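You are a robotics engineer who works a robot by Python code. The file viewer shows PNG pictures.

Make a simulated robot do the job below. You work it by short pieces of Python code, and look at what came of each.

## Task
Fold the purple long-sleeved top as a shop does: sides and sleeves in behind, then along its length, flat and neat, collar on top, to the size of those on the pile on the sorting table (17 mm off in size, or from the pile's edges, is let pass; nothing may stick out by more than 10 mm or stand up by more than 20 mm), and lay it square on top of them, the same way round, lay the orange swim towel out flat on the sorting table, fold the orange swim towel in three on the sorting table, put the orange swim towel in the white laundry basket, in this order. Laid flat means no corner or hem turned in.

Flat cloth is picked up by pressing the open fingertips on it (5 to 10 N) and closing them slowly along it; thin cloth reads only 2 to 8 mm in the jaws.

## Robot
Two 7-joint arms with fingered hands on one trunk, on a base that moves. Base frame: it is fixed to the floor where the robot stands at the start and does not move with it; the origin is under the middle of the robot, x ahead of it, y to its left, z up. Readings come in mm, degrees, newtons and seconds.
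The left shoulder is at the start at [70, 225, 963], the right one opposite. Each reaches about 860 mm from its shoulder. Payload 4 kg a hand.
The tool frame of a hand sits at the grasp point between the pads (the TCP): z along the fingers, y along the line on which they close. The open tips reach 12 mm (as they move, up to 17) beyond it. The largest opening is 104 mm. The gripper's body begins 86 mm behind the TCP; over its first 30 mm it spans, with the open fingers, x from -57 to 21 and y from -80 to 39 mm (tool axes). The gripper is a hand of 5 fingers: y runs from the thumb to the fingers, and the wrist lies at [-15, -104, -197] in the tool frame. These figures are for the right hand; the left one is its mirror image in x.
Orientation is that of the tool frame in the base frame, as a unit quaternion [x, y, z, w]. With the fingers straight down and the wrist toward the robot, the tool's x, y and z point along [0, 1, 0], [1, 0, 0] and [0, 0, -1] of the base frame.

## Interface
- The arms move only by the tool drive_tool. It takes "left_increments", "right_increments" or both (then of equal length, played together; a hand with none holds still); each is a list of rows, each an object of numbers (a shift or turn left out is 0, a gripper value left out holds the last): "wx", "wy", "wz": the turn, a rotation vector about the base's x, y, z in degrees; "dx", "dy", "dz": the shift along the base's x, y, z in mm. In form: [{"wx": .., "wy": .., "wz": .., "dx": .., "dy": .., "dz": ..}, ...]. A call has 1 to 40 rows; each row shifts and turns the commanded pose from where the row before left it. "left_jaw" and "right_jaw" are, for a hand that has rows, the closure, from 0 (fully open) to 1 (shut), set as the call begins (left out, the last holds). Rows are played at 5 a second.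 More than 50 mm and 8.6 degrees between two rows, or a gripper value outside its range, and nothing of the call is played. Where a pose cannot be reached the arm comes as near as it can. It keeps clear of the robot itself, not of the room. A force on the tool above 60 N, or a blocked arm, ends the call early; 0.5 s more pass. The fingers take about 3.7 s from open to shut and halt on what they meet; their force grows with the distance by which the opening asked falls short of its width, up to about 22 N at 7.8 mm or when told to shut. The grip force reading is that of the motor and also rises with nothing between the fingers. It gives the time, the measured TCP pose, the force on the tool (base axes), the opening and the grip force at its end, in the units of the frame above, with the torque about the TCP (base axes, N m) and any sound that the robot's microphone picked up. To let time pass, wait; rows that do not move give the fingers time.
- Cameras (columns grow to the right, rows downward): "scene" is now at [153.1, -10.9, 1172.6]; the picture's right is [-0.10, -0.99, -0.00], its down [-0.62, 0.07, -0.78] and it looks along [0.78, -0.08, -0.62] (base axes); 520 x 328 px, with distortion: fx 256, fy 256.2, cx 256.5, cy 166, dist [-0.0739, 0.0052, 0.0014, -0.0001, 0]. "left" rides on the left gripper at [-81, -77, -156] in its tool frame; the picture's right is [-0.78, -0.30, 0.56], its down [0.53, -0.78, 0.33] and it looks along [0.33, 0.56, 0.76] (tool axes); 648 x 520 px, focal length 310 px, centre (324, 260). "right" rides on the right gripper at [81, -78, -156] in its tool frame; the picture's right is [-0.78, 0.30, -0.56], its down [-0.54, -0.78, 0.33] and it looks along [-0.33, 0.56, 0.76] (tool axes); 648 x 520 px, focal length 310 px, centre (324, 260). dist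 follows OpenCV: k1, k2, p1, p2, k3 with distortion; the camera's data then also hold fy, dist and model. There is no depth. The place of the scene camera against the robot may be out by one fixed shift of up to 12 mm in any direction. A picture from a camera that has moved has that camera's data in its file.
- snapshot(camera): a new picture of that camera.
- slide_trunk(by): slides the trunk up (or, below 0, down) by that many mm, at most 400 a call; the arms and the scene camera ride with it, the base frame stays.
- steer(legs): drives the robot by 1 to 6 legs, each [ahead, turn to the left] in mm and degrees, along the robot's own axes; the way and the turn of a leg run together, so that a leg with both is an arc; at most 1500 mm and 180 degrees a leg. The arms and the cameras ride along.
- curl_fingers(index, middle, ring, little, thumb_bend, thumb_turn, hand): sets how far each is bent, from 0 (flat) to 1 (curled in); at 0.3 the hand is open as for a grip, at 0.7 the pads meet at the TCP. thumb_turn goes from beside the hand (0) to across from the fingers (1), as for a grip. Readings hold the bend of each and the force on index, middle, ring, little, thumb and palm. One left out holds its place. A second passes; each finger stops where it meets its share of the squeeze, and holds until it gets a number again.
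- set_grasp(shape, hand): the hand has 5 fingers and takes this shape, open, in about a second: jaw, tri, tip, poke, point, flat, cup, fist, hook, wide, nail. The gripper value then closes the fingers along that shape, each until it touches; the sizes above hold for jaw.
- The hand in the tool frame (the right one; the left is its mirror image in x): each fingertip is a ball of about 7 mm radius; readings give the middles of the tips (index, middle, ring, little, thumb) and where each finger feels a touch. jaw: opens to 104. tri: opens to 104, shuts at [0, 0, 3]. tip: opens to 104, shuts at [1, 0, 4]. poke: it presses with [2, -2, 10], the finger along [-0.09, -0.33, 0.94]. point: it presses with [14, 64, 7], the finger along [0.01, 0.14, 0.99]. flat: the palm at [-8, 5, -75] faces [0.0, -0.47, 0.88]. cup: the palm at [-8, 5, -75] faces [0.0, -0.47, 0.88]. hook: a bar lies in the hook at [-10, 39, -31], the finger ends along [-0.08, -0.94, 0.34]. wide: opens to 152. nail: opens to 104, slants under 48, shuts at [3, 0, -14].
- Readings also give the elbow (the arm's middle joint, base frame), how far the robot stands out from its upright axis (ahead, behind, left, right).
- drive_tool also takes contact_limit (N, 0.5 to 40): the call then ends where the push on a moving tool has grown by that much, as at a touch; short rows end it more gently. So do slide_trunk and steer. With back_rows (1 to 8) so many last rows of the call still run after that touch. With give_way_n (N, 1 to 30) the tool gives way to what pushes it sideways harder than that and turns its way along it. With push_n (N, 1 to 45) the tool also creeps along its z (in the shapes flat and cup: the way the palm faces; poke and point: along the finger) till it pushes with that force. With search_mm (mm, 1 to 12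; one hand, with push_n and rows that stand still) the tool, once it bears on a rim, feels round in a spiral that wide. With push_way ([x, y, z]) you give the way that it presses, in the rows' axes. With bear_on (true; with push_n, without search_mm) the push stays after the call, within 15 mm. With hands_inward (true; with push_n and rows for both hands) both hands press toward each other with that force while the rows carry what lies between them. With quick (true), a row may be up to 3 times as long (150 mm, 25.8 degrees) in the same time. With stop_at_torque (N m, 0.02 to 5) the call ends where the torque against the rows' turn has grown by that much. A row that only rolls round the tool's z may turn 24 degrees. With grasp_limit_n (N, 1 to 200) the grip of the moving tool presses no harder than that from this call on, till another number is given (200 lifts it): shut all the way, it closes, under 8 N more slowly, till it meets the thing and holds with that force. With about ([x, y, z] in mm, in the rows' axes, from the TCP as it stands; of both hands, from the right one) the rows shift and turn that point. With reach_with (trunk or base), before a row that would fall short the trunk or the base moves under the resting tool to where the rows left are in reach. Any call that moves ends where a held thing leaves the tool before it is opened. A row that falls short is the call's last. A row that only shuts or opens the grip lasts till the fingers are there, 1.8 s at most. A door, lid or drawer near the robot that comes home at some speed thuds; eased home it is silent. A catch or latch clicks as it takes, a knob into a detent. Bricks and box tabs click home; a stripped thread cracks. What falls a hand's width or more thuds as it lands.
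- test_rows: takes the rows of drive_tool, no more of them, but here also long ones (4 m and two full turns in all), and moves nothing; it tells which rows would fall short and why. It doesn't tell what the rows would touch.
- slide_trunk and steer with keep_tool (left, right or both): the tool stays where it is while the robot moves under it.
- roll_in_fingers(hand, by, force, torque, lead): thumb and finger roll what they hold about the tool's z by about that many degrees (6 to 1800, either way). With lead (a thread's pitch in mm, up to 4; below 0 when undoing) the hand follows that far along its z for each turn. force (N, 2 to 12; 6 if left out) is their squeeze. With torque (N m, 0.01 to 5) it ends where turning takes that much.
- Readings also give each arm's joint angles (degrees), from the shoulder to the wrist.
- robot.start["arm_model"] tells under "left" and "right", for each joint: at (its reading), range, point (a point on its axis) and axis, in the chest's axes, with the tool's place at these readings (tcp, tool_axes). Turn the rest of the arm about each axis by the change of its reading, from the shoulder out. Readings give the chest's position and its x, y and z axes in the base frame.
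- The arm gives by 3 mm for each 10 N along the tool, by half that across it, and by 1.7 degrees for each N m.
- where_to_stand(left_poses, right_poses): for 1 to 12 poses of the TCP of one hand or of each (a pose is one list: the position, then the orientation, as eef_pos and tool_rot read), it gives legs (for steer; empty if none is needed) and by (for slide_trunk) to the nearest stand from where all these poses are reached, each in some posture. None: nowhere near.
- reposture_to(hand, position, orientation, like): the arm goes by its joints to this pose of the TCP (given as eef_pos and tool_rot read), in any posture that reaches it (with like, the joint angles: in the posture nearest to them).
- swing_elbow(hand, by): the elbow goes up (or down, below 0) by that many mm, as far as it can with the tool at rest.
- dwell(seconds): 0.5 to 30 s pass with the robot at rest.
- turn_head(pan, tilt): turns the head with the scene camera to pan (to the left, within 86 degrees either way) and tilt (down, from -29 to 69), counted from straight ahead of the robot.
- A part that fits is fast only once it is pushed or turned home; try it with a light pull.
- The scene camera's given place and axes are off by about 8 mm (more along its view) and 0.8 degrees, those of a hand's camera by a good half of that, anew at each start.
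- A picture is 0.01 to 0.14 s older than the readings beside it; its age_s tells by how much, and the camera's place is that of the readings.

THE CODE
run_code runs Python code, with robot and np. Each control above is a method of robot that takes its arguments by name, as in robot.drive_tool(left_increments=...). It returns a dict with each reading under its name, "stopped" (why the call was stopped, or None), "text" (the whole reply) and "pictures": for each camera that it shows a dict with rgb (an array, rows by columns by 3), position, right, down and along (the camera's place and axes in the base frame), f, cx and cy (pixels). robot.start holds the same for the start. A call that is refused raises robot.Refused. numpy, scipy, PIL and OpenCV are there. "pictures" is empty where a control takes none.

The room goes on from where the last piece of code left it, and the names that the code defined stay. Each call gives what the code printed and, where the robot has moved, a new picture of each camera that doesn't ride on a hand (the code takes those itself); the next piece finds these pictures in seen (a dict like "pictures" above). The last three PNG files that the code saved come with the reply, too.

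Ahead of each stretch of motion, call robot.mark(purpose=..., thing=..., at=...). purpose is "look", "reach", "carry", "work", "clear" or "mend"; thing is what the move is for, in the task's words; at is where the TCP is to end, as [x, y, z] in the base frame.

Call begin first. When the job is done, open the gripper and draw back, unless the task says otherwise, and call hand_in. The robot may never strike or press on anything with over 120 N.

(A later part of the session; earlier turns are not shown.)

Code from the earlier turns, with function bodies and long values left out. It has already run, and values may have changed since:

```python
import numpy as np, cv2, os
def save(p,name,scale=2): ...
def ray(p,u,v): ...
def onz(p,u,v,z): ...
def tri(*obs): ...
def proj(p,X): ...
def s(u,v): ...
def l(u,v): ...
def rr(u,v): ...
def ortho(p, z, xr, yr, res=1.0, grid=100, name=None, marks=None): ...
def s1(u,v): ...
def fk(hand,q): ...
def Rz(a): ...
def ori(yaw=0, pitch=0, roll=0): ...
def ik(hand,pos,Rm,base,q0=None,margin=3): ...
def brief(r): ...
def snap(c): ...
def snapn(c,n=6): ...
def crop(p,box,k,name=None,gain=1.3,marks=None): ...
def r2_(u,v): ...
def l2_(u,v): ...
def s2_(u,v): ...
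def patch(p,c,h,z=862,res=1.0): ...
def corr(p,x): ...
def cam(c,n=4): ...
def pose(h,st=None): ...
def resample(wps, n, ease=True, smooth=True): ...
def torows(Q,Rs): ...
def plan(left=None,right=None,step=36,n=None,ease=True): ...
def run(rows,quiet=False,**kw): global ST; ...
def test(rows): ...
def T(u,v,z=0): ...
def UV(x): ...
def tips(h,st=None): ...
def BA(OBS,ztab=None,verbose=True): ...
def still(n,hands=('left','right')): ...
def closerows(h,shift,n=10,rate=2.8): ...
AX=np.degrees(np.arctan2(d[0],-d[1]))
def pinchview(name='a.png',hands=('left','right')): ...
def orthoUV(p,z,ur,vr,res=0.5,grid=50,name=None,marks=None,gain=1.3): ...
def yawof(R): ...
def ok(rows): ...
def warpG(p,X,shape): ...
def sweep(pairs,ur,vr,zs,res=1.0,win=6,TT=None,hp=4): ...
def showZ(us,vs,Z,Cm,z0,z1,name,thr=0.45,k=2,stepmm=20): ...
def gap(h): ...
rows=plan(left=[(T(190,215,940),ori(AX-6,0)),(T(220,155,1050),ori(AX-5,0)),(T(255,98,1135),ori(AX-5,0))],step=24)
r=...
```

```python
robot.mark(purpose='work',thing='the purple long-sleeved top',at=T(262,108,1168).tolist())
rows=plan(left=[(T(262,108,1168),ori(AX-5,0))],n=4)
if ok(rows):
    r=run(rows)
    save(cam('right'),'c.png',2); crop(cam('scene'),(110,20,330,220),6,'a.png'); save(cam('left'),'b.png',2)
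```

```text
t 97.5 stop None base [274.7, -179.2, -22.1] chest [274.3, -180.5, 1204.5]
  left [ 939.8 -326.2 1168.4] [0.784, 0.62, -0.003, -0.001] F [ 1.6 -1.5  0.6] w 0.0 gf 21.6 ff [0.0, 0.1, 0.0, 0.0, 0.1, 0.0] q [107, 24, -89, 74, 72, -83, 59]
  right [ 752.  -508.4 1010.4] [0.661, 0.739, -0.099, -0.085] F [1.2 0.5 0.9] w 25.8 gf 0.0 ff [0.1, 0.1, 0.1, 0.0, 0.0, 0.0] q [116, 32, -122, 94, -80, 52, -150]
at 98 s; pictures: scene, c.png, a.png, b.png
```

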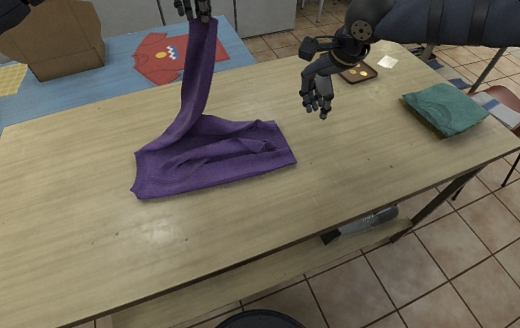

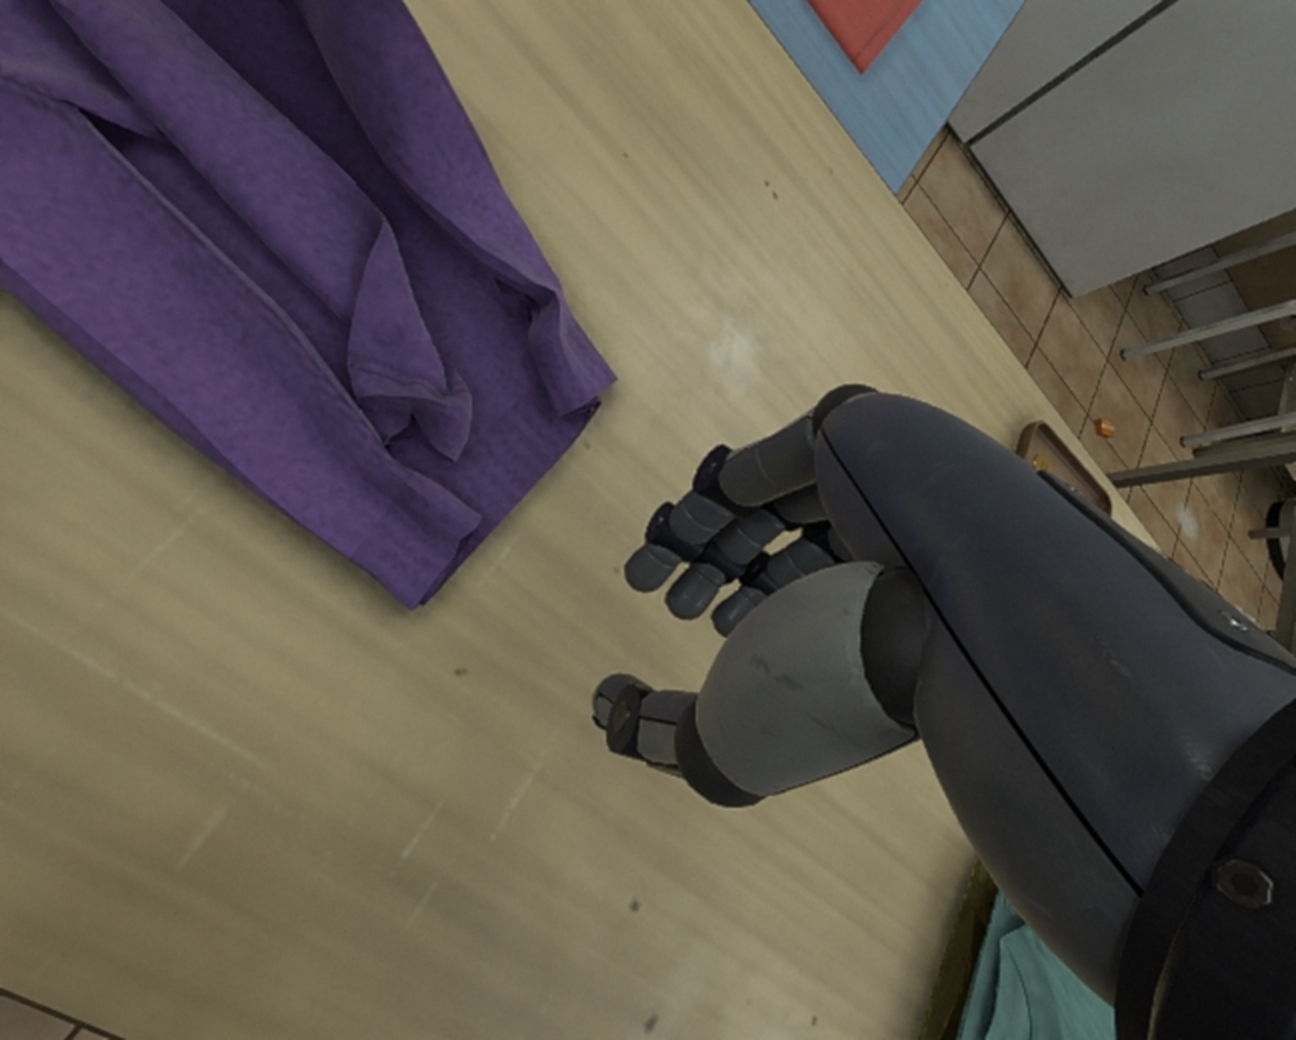

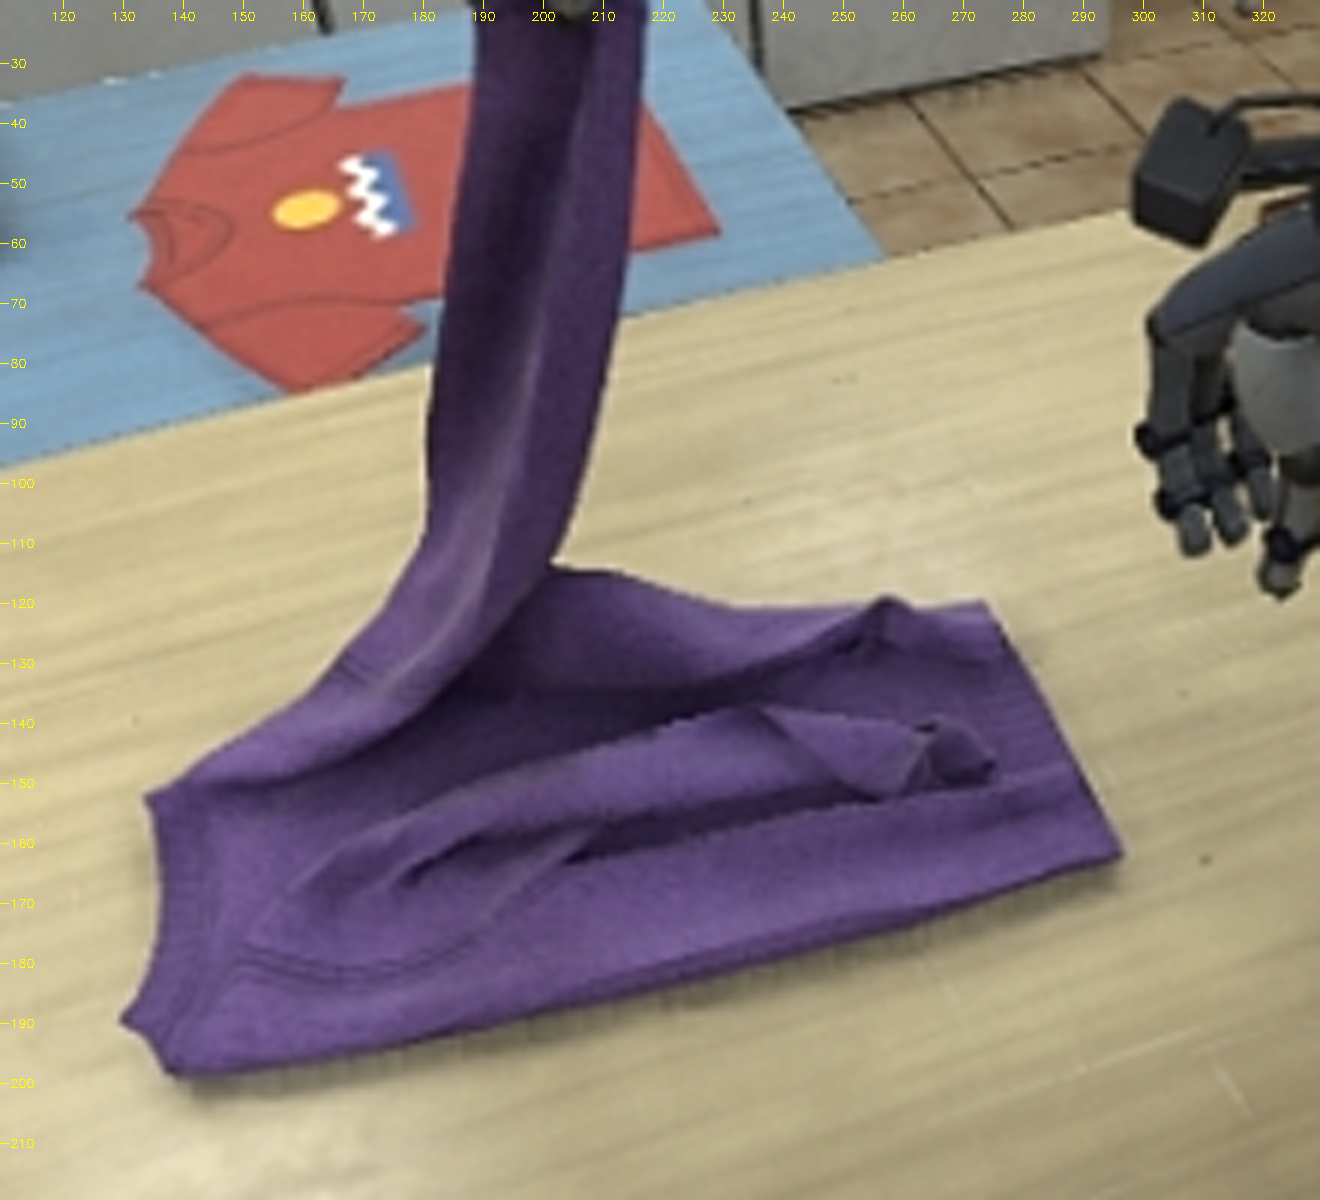

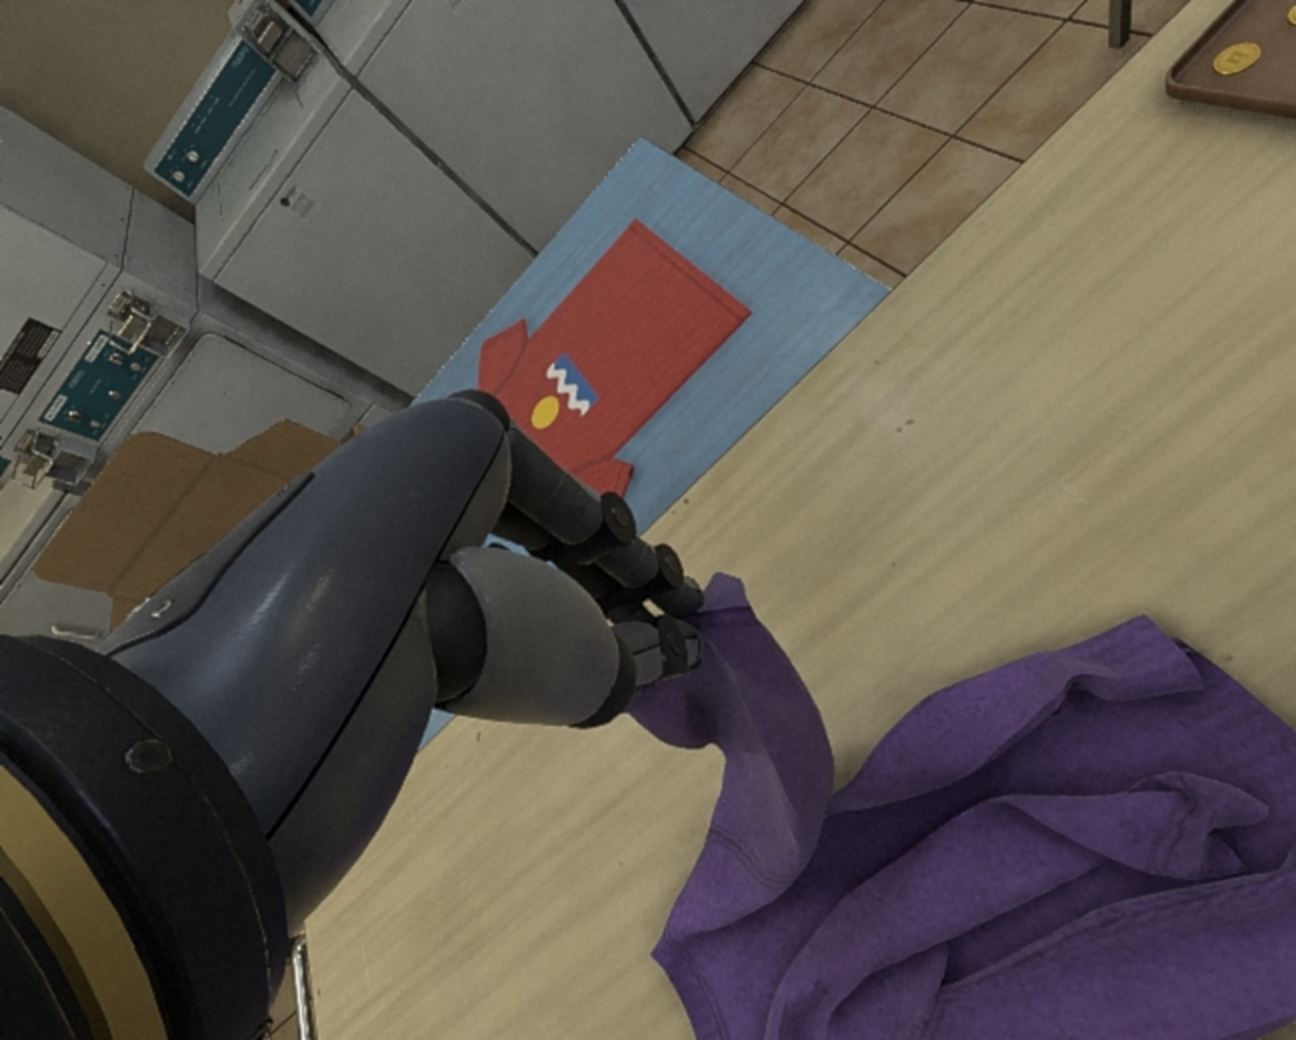

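```python
ps=cam('scene'); pl=cam('left')
x,e=tri((ps,201.5,113.3),(pl,413.7,404.7)); print('pit',UV(x),x[2],e)
robot.mark(purpose='work',thing='the purple long-sleeved top',at=T(262,175,1115).tolist())
rows=plan(left=[(T(262,145,1148),ori(AX-5,0)),(T(262,175,1115),ori(AX-5,0))],n=6)
if ok(rows):
    r=run(rows)
    ps=cam('scene'); crop(ps,(110,20,330,220),6,'a.png'); pl=cam('left'); save(pl,'b.png',2); orthoUV(ps,866,(-50,500),(-200,320),0.6,name='c.png')
```

```text
pit [216.6  65.5] 956.0123817260625 [1.3, 1.3]
t 99.6 stop None base [274.7, -179.2, -22.1] chest [274.6, -180.3, 1203.4]
  left [1005.5 -335.1 1114.2] [0.785, 0.62, 0.002, 0.001] F [-0.1 -1.6  1.8] w 0.0 gf 22.1 ff [0.0, 0.0, 0.0, 0.0, 0.0, 0.0] q [102, 19, -92, 59, 70, -73, 51]
  right [ 752.3 -508.2 1010.4] [0.661, 0.739, -0.099, -0.085] F [1.4 0.5 0.7] w 25.8 gf 0.1 ff [0.0, 0.0, 0.0, 0.1, 0.1, 0.0] q [116, 32, -122, 94, -80, 52, -150]
at 100 s; pictures: scene, a.png, b.png, c.png
```

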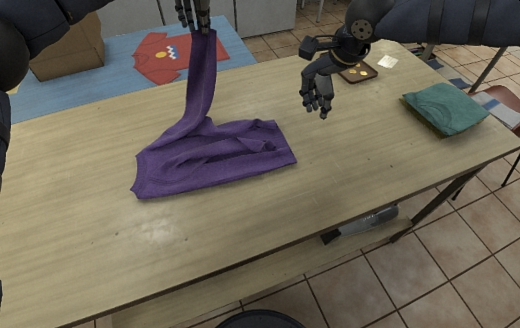

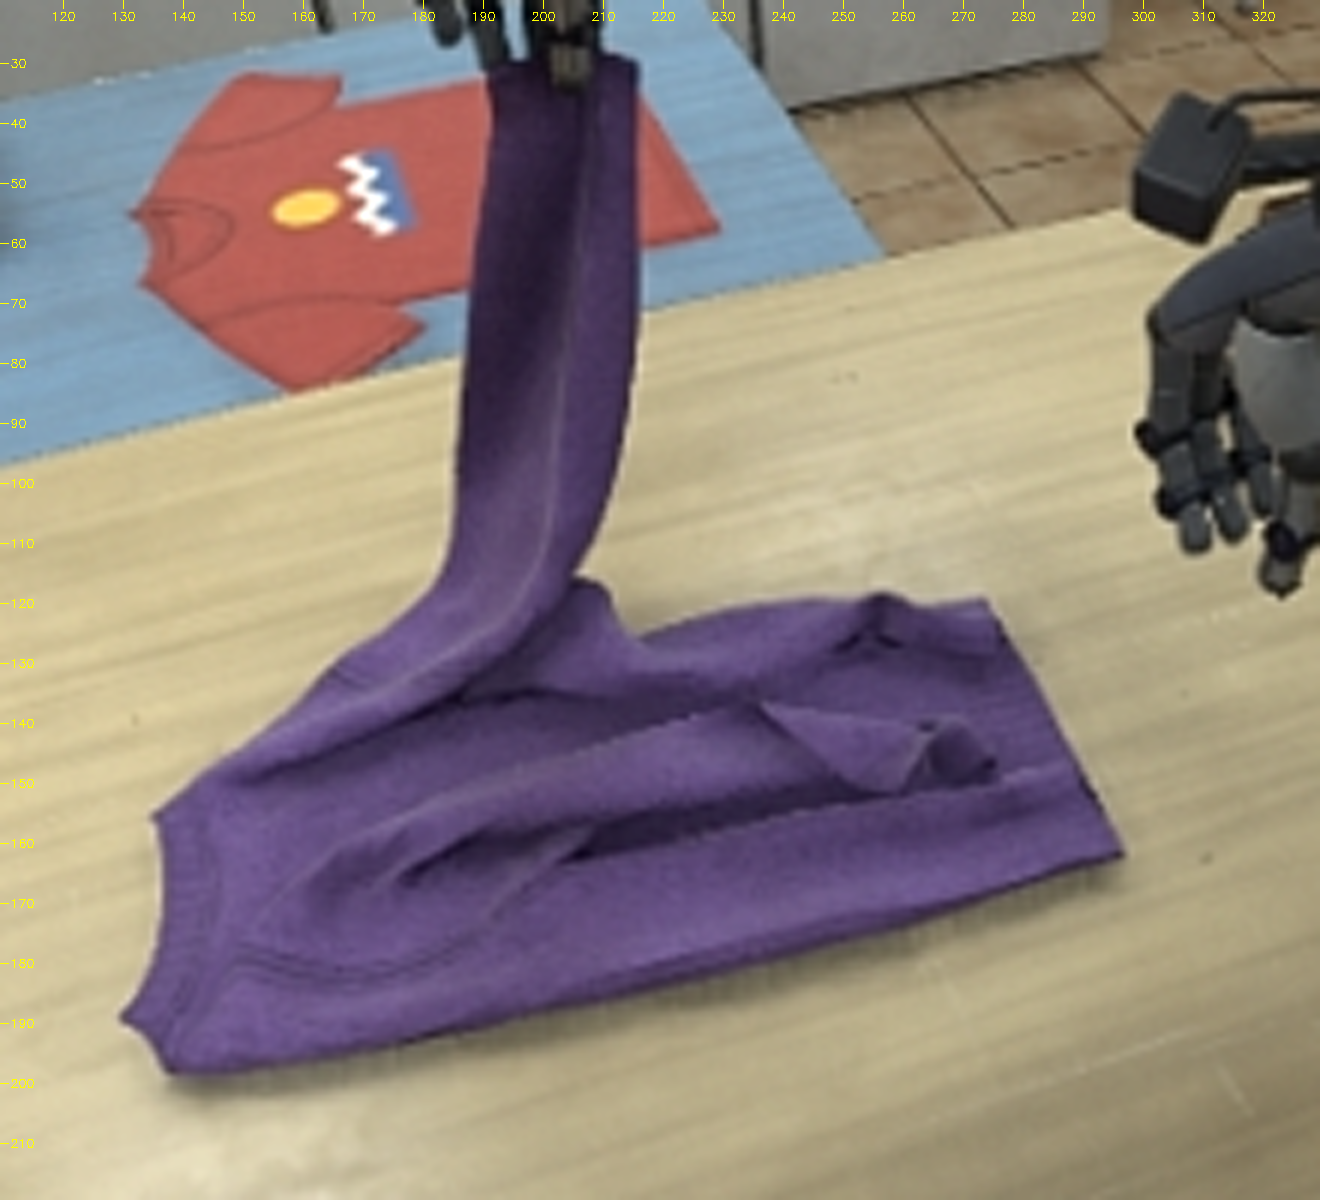

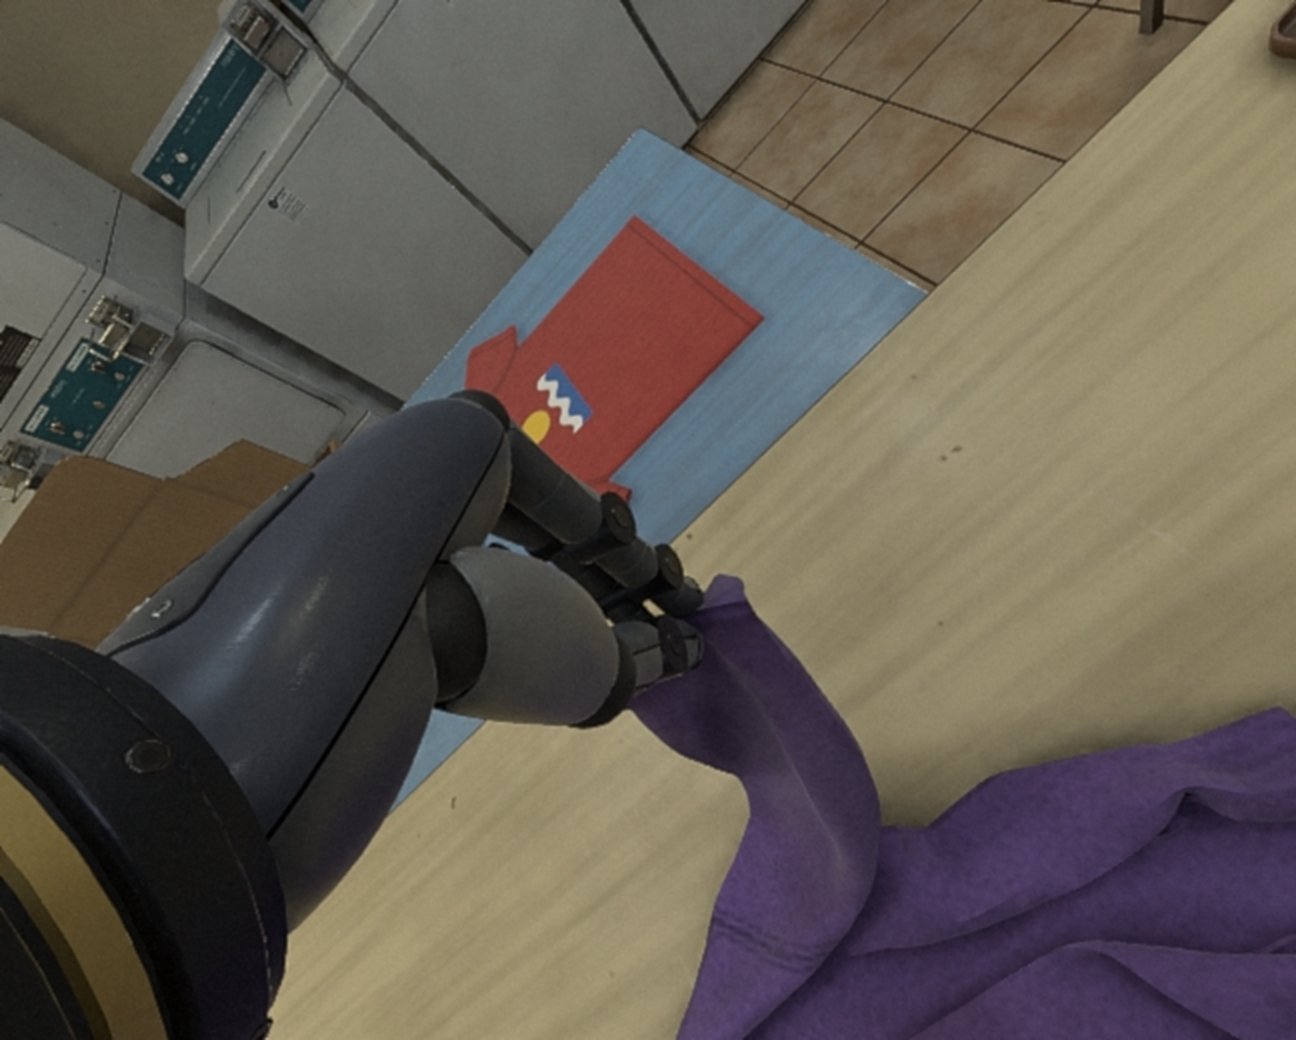

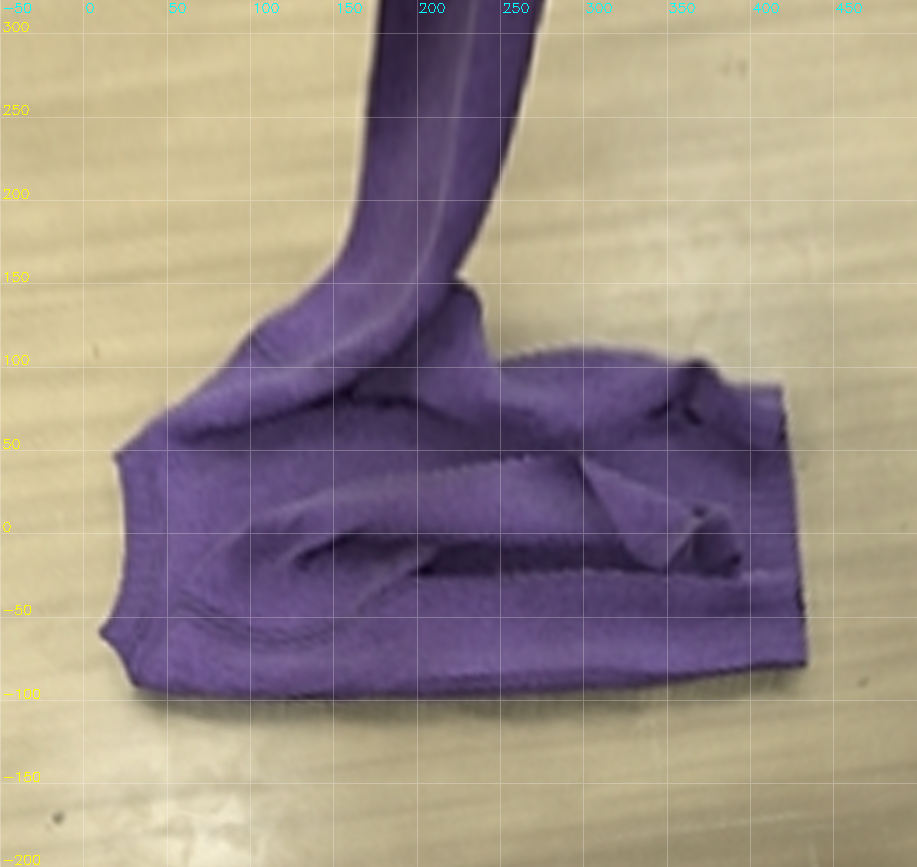

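```python
robot.mark(purpose='mend',thing='the purple long-sleeved top',at=T(105,185,1125).tolist())
rows=plan(left=[(T(180,180,1130),ori(AX-5,0)),(T(100,185,1128),ori(AX-5,0))],n=9)
if ok(rows):
    r=run(rows)
    ps=cam('scene'); crop(ps,(110,20,330,220),6,'a.png'); pl=cam('left'); save(pl,'b.png',2); orthoUV(ps,866,(-50,500),(-200,320),0.6,name='c.png')
```

```text
t 102.0 stop None base [274.7, -179.2, -22.1] chest [274.5, -179.9, 1203.2]
  left [1038.8 -176.6 1128.3] [0.785, 0.619, -0.004, 0.0] F [ 1.2 -1.7  1.5] w 0.0 gf 22.2 ff [0.1, 0.0, 0.0, 0.0, 0.1, 0.0] q [102, 40, -89, 69, 73, -73, 39]
  right [ 752.1 -507.9 1010.5] [0.661, 0.739, -0.099, -0.085] F [1.1 0.5 0.5] w 25.8 gf 0.1 ff [0.0, 0.1, 0.0, 0.0, 0.0, 0.1] q [116, 32, -122, 94, -80, 52, -150]
at 102 s; pictures: scene, a.png, b.png, c.png
```

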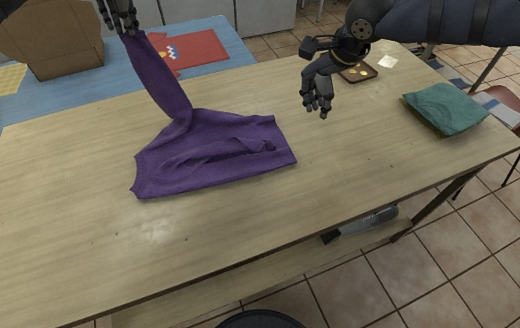

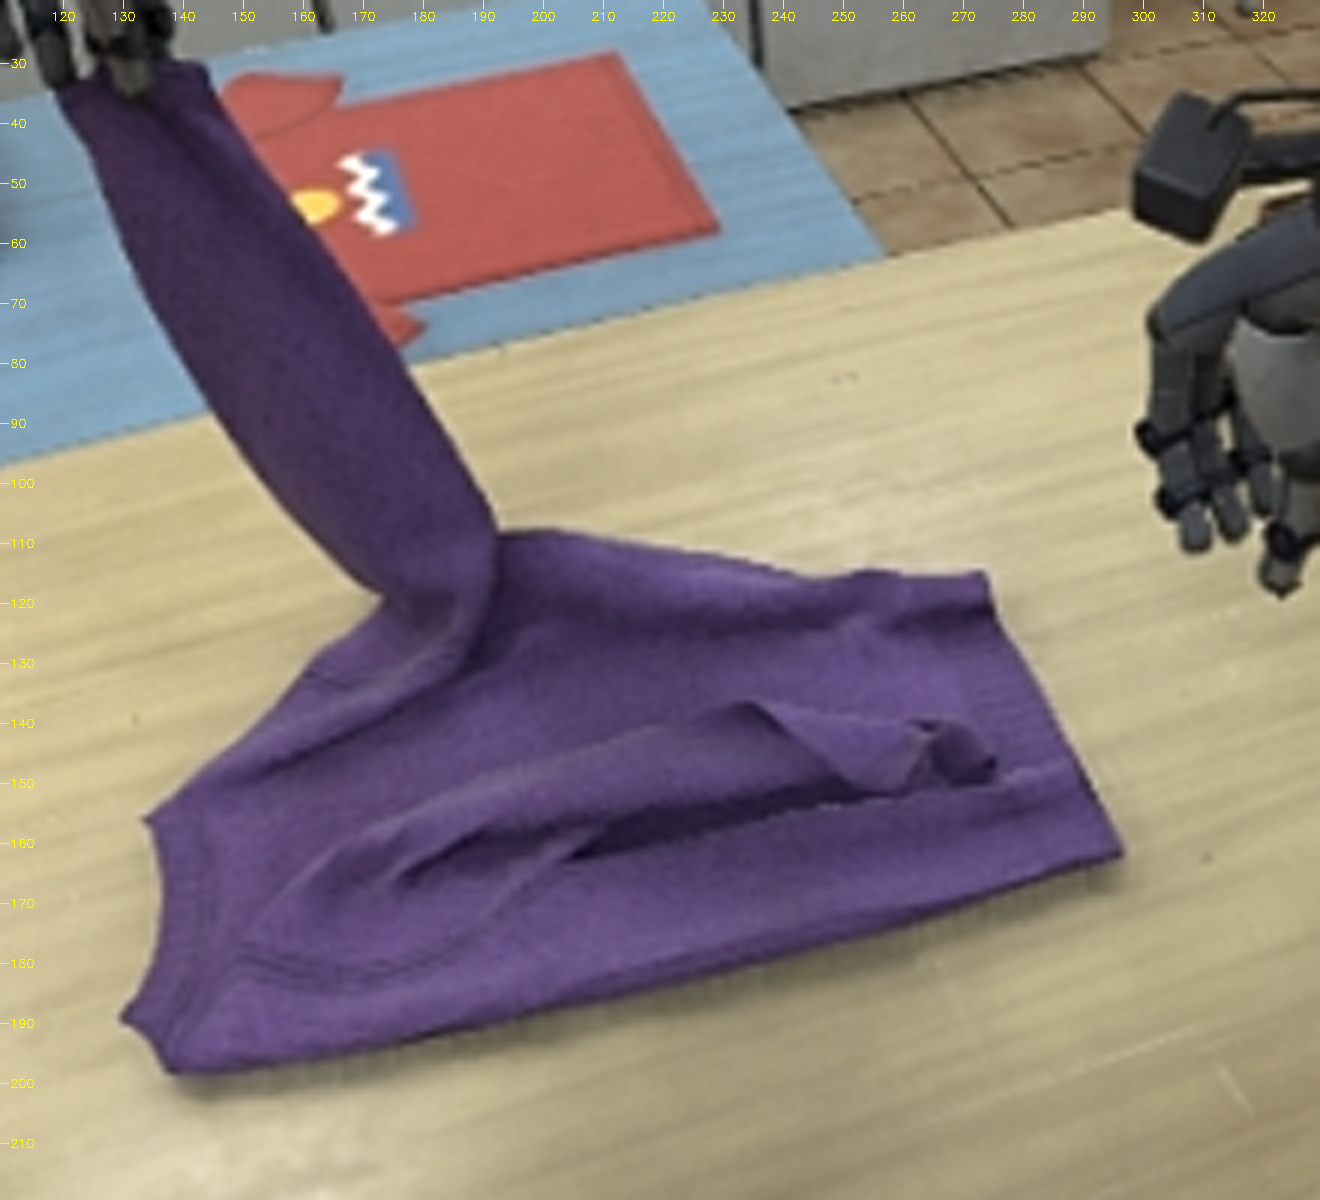

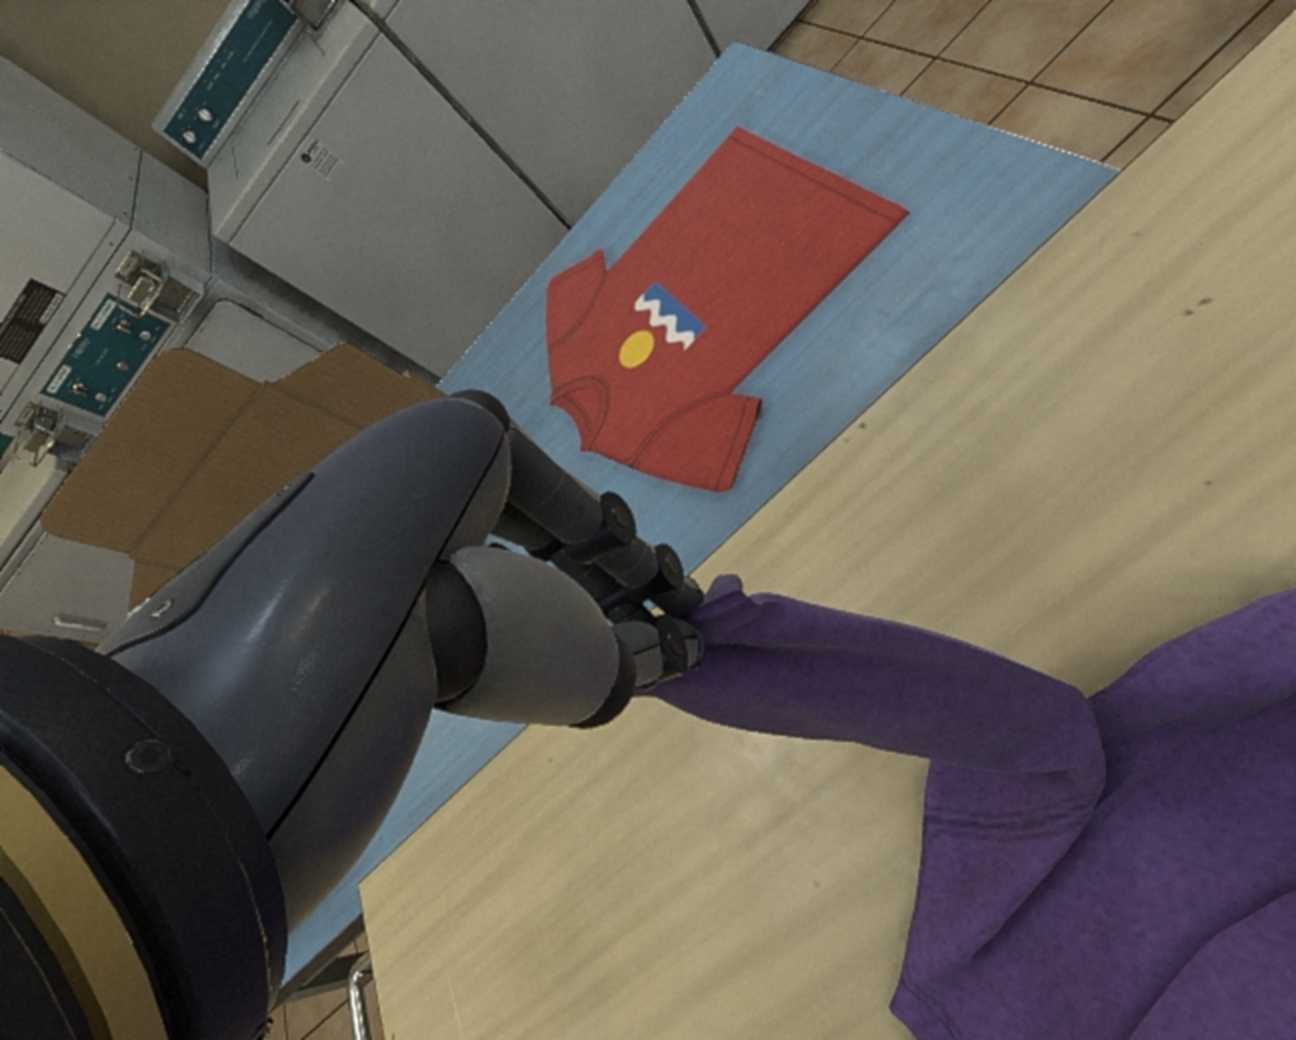

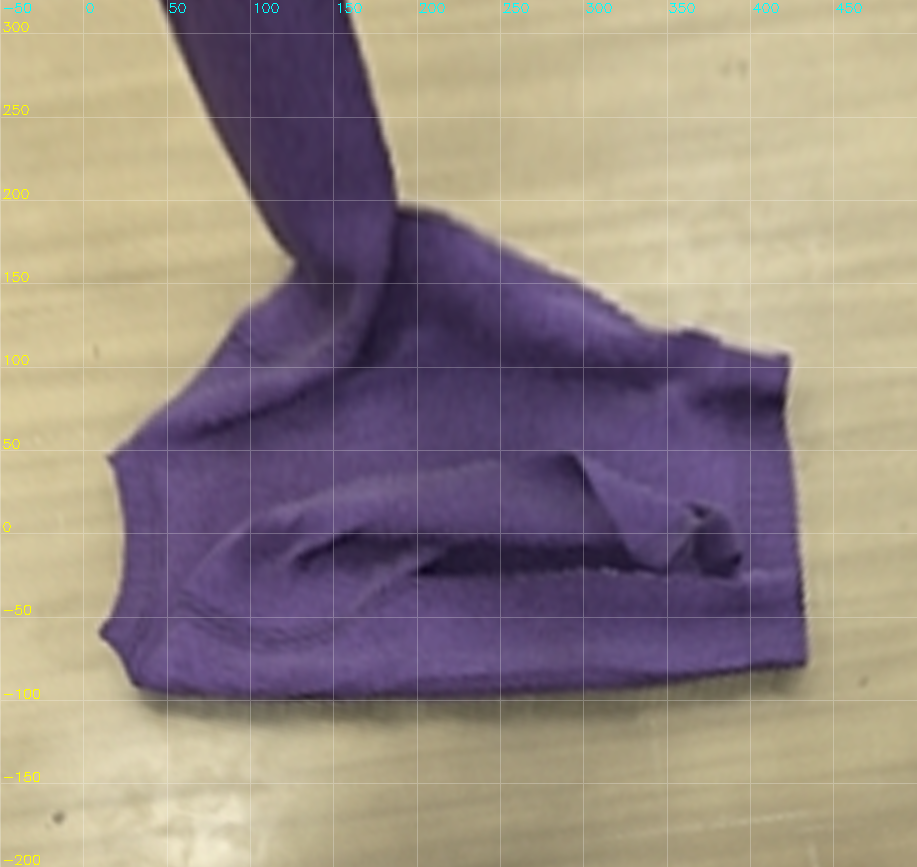

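```python
pr=cam('right',6); ps=cam('scene',8)
crop(pr,(130,0,340,240),5,'a.png',gain=1.6)
crop(ps,(180,95,310,175),10,'b.png',gain=1.5)
us,vs,Z,Cm=sweep([(pr,ps)],(200,460),(-120,170),np.arange(855,930,1.0),win=6,hp=6)
showZ(us,vs,Z,Cm,861,911,'c.png',k=3)
```

```text
at 102 s; pictures: a.png, b.png, c.png
```

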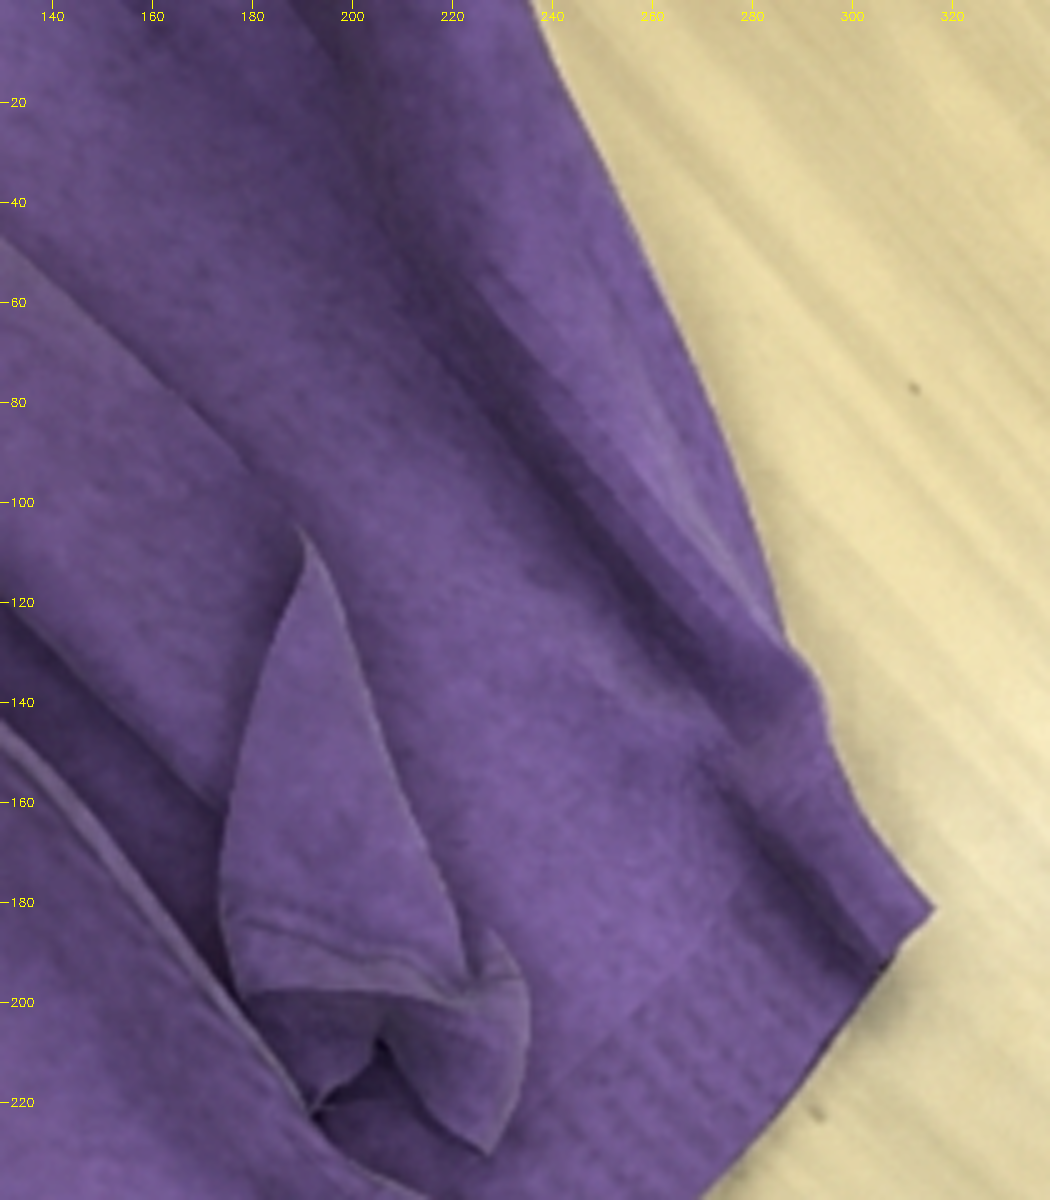

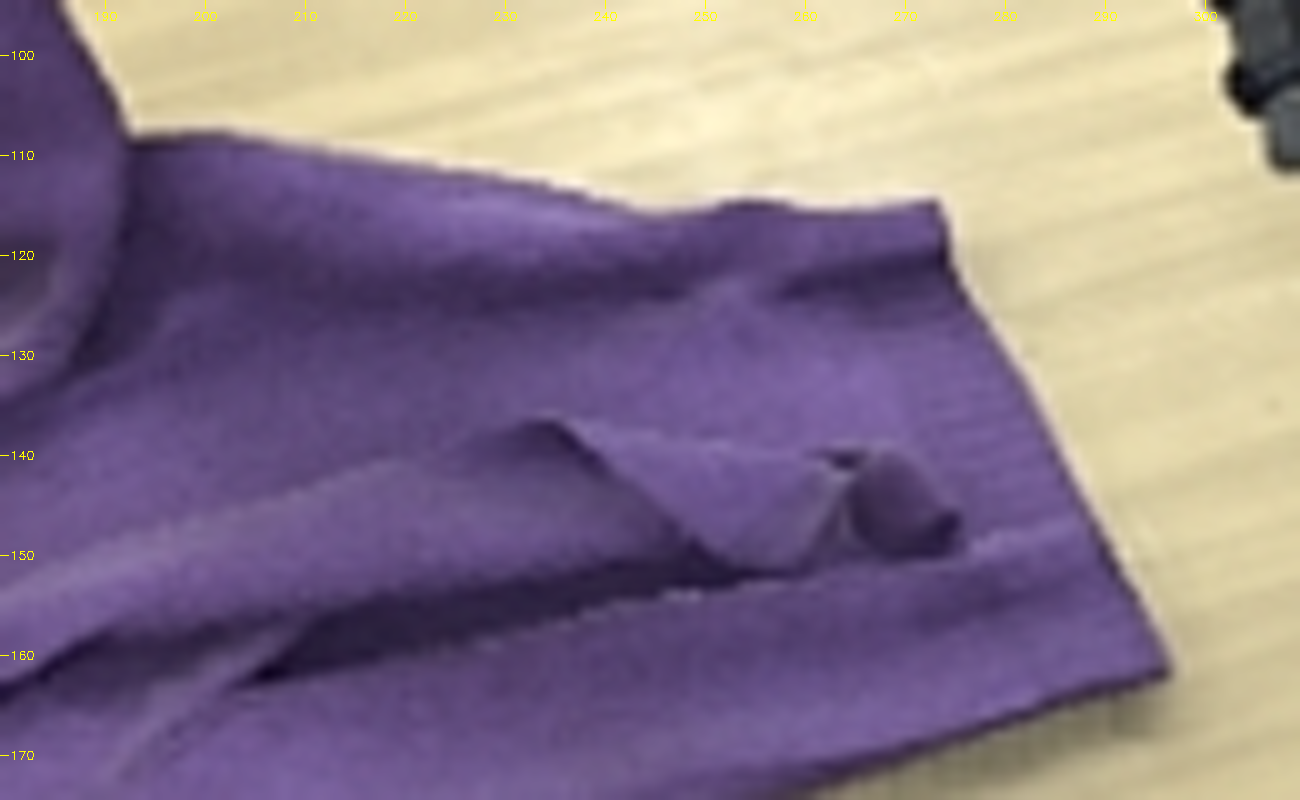

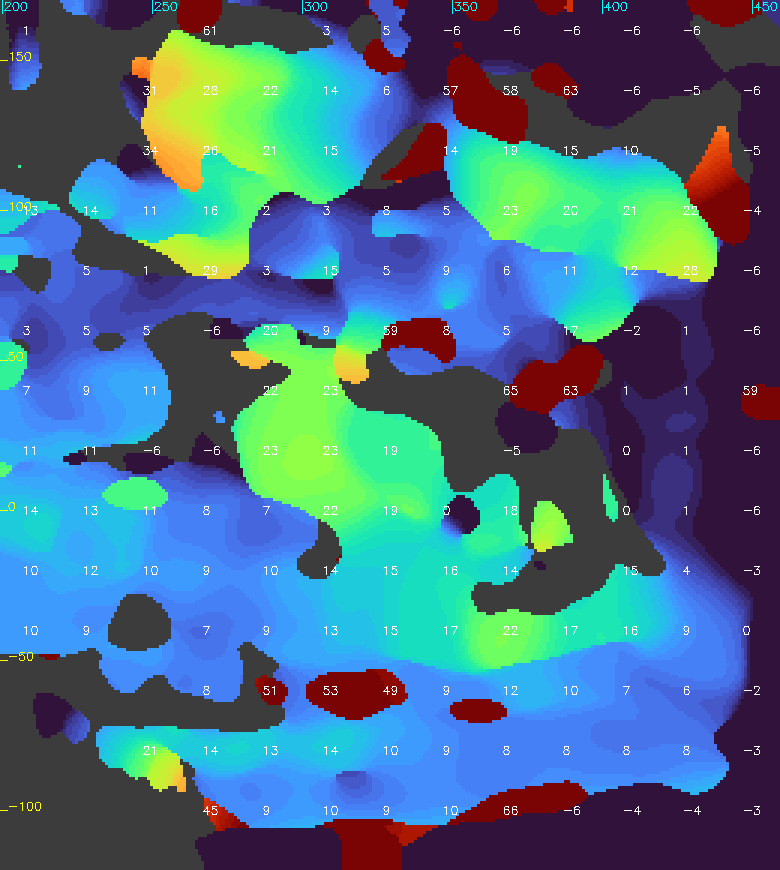

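```python
robot.mark(purpose='mend',thing='the purple long-sleeved top',at=T(185,282,1112).tolist())
rows=plan(left=[(T(140,240,1124),ori(AX-12,10)),(T(185,282,1112),ori(AX-20,20))],n=8)
if ok(rows):
    r=run(rows)
    ps=cam('scene'); crop(ps,(110,20,330,220),6,'a.png'); pl=cam('left'); save(pl,'b.png',2); orthoUV(ps,866,(-50,500),(-200,320),0.6,name='c.png')
```

```text
t 104.4 stop None base [274.7, -179.2, -22.1] chest [274.4, -180.4, 1203.5]
  left [1122.4 -275.6 1112.6] [0.846, 0.503, 0.092, 0.148] F [ 0.2 -3.3  1. ] w 0.0 gf 22.0 ff [0.1, 0.0, 0.0, 0.0, 0.0, 0.0] q [94, 29, -86, 52, 68, -43, 25]
  right [ 752.1 -508.2 1010.4] [0.661, 0.739, -0.099, -0.085] F [0.9 0.5 0.4] w 25.8 gf 0.1 ff [0.0, 0.0, 0.1, 0.1, 0.1, 0.0] q [116, 32, -122, 94, -80, 52, -150]
at 105 s; pictures: scene, a.png, b.png, c.png
```

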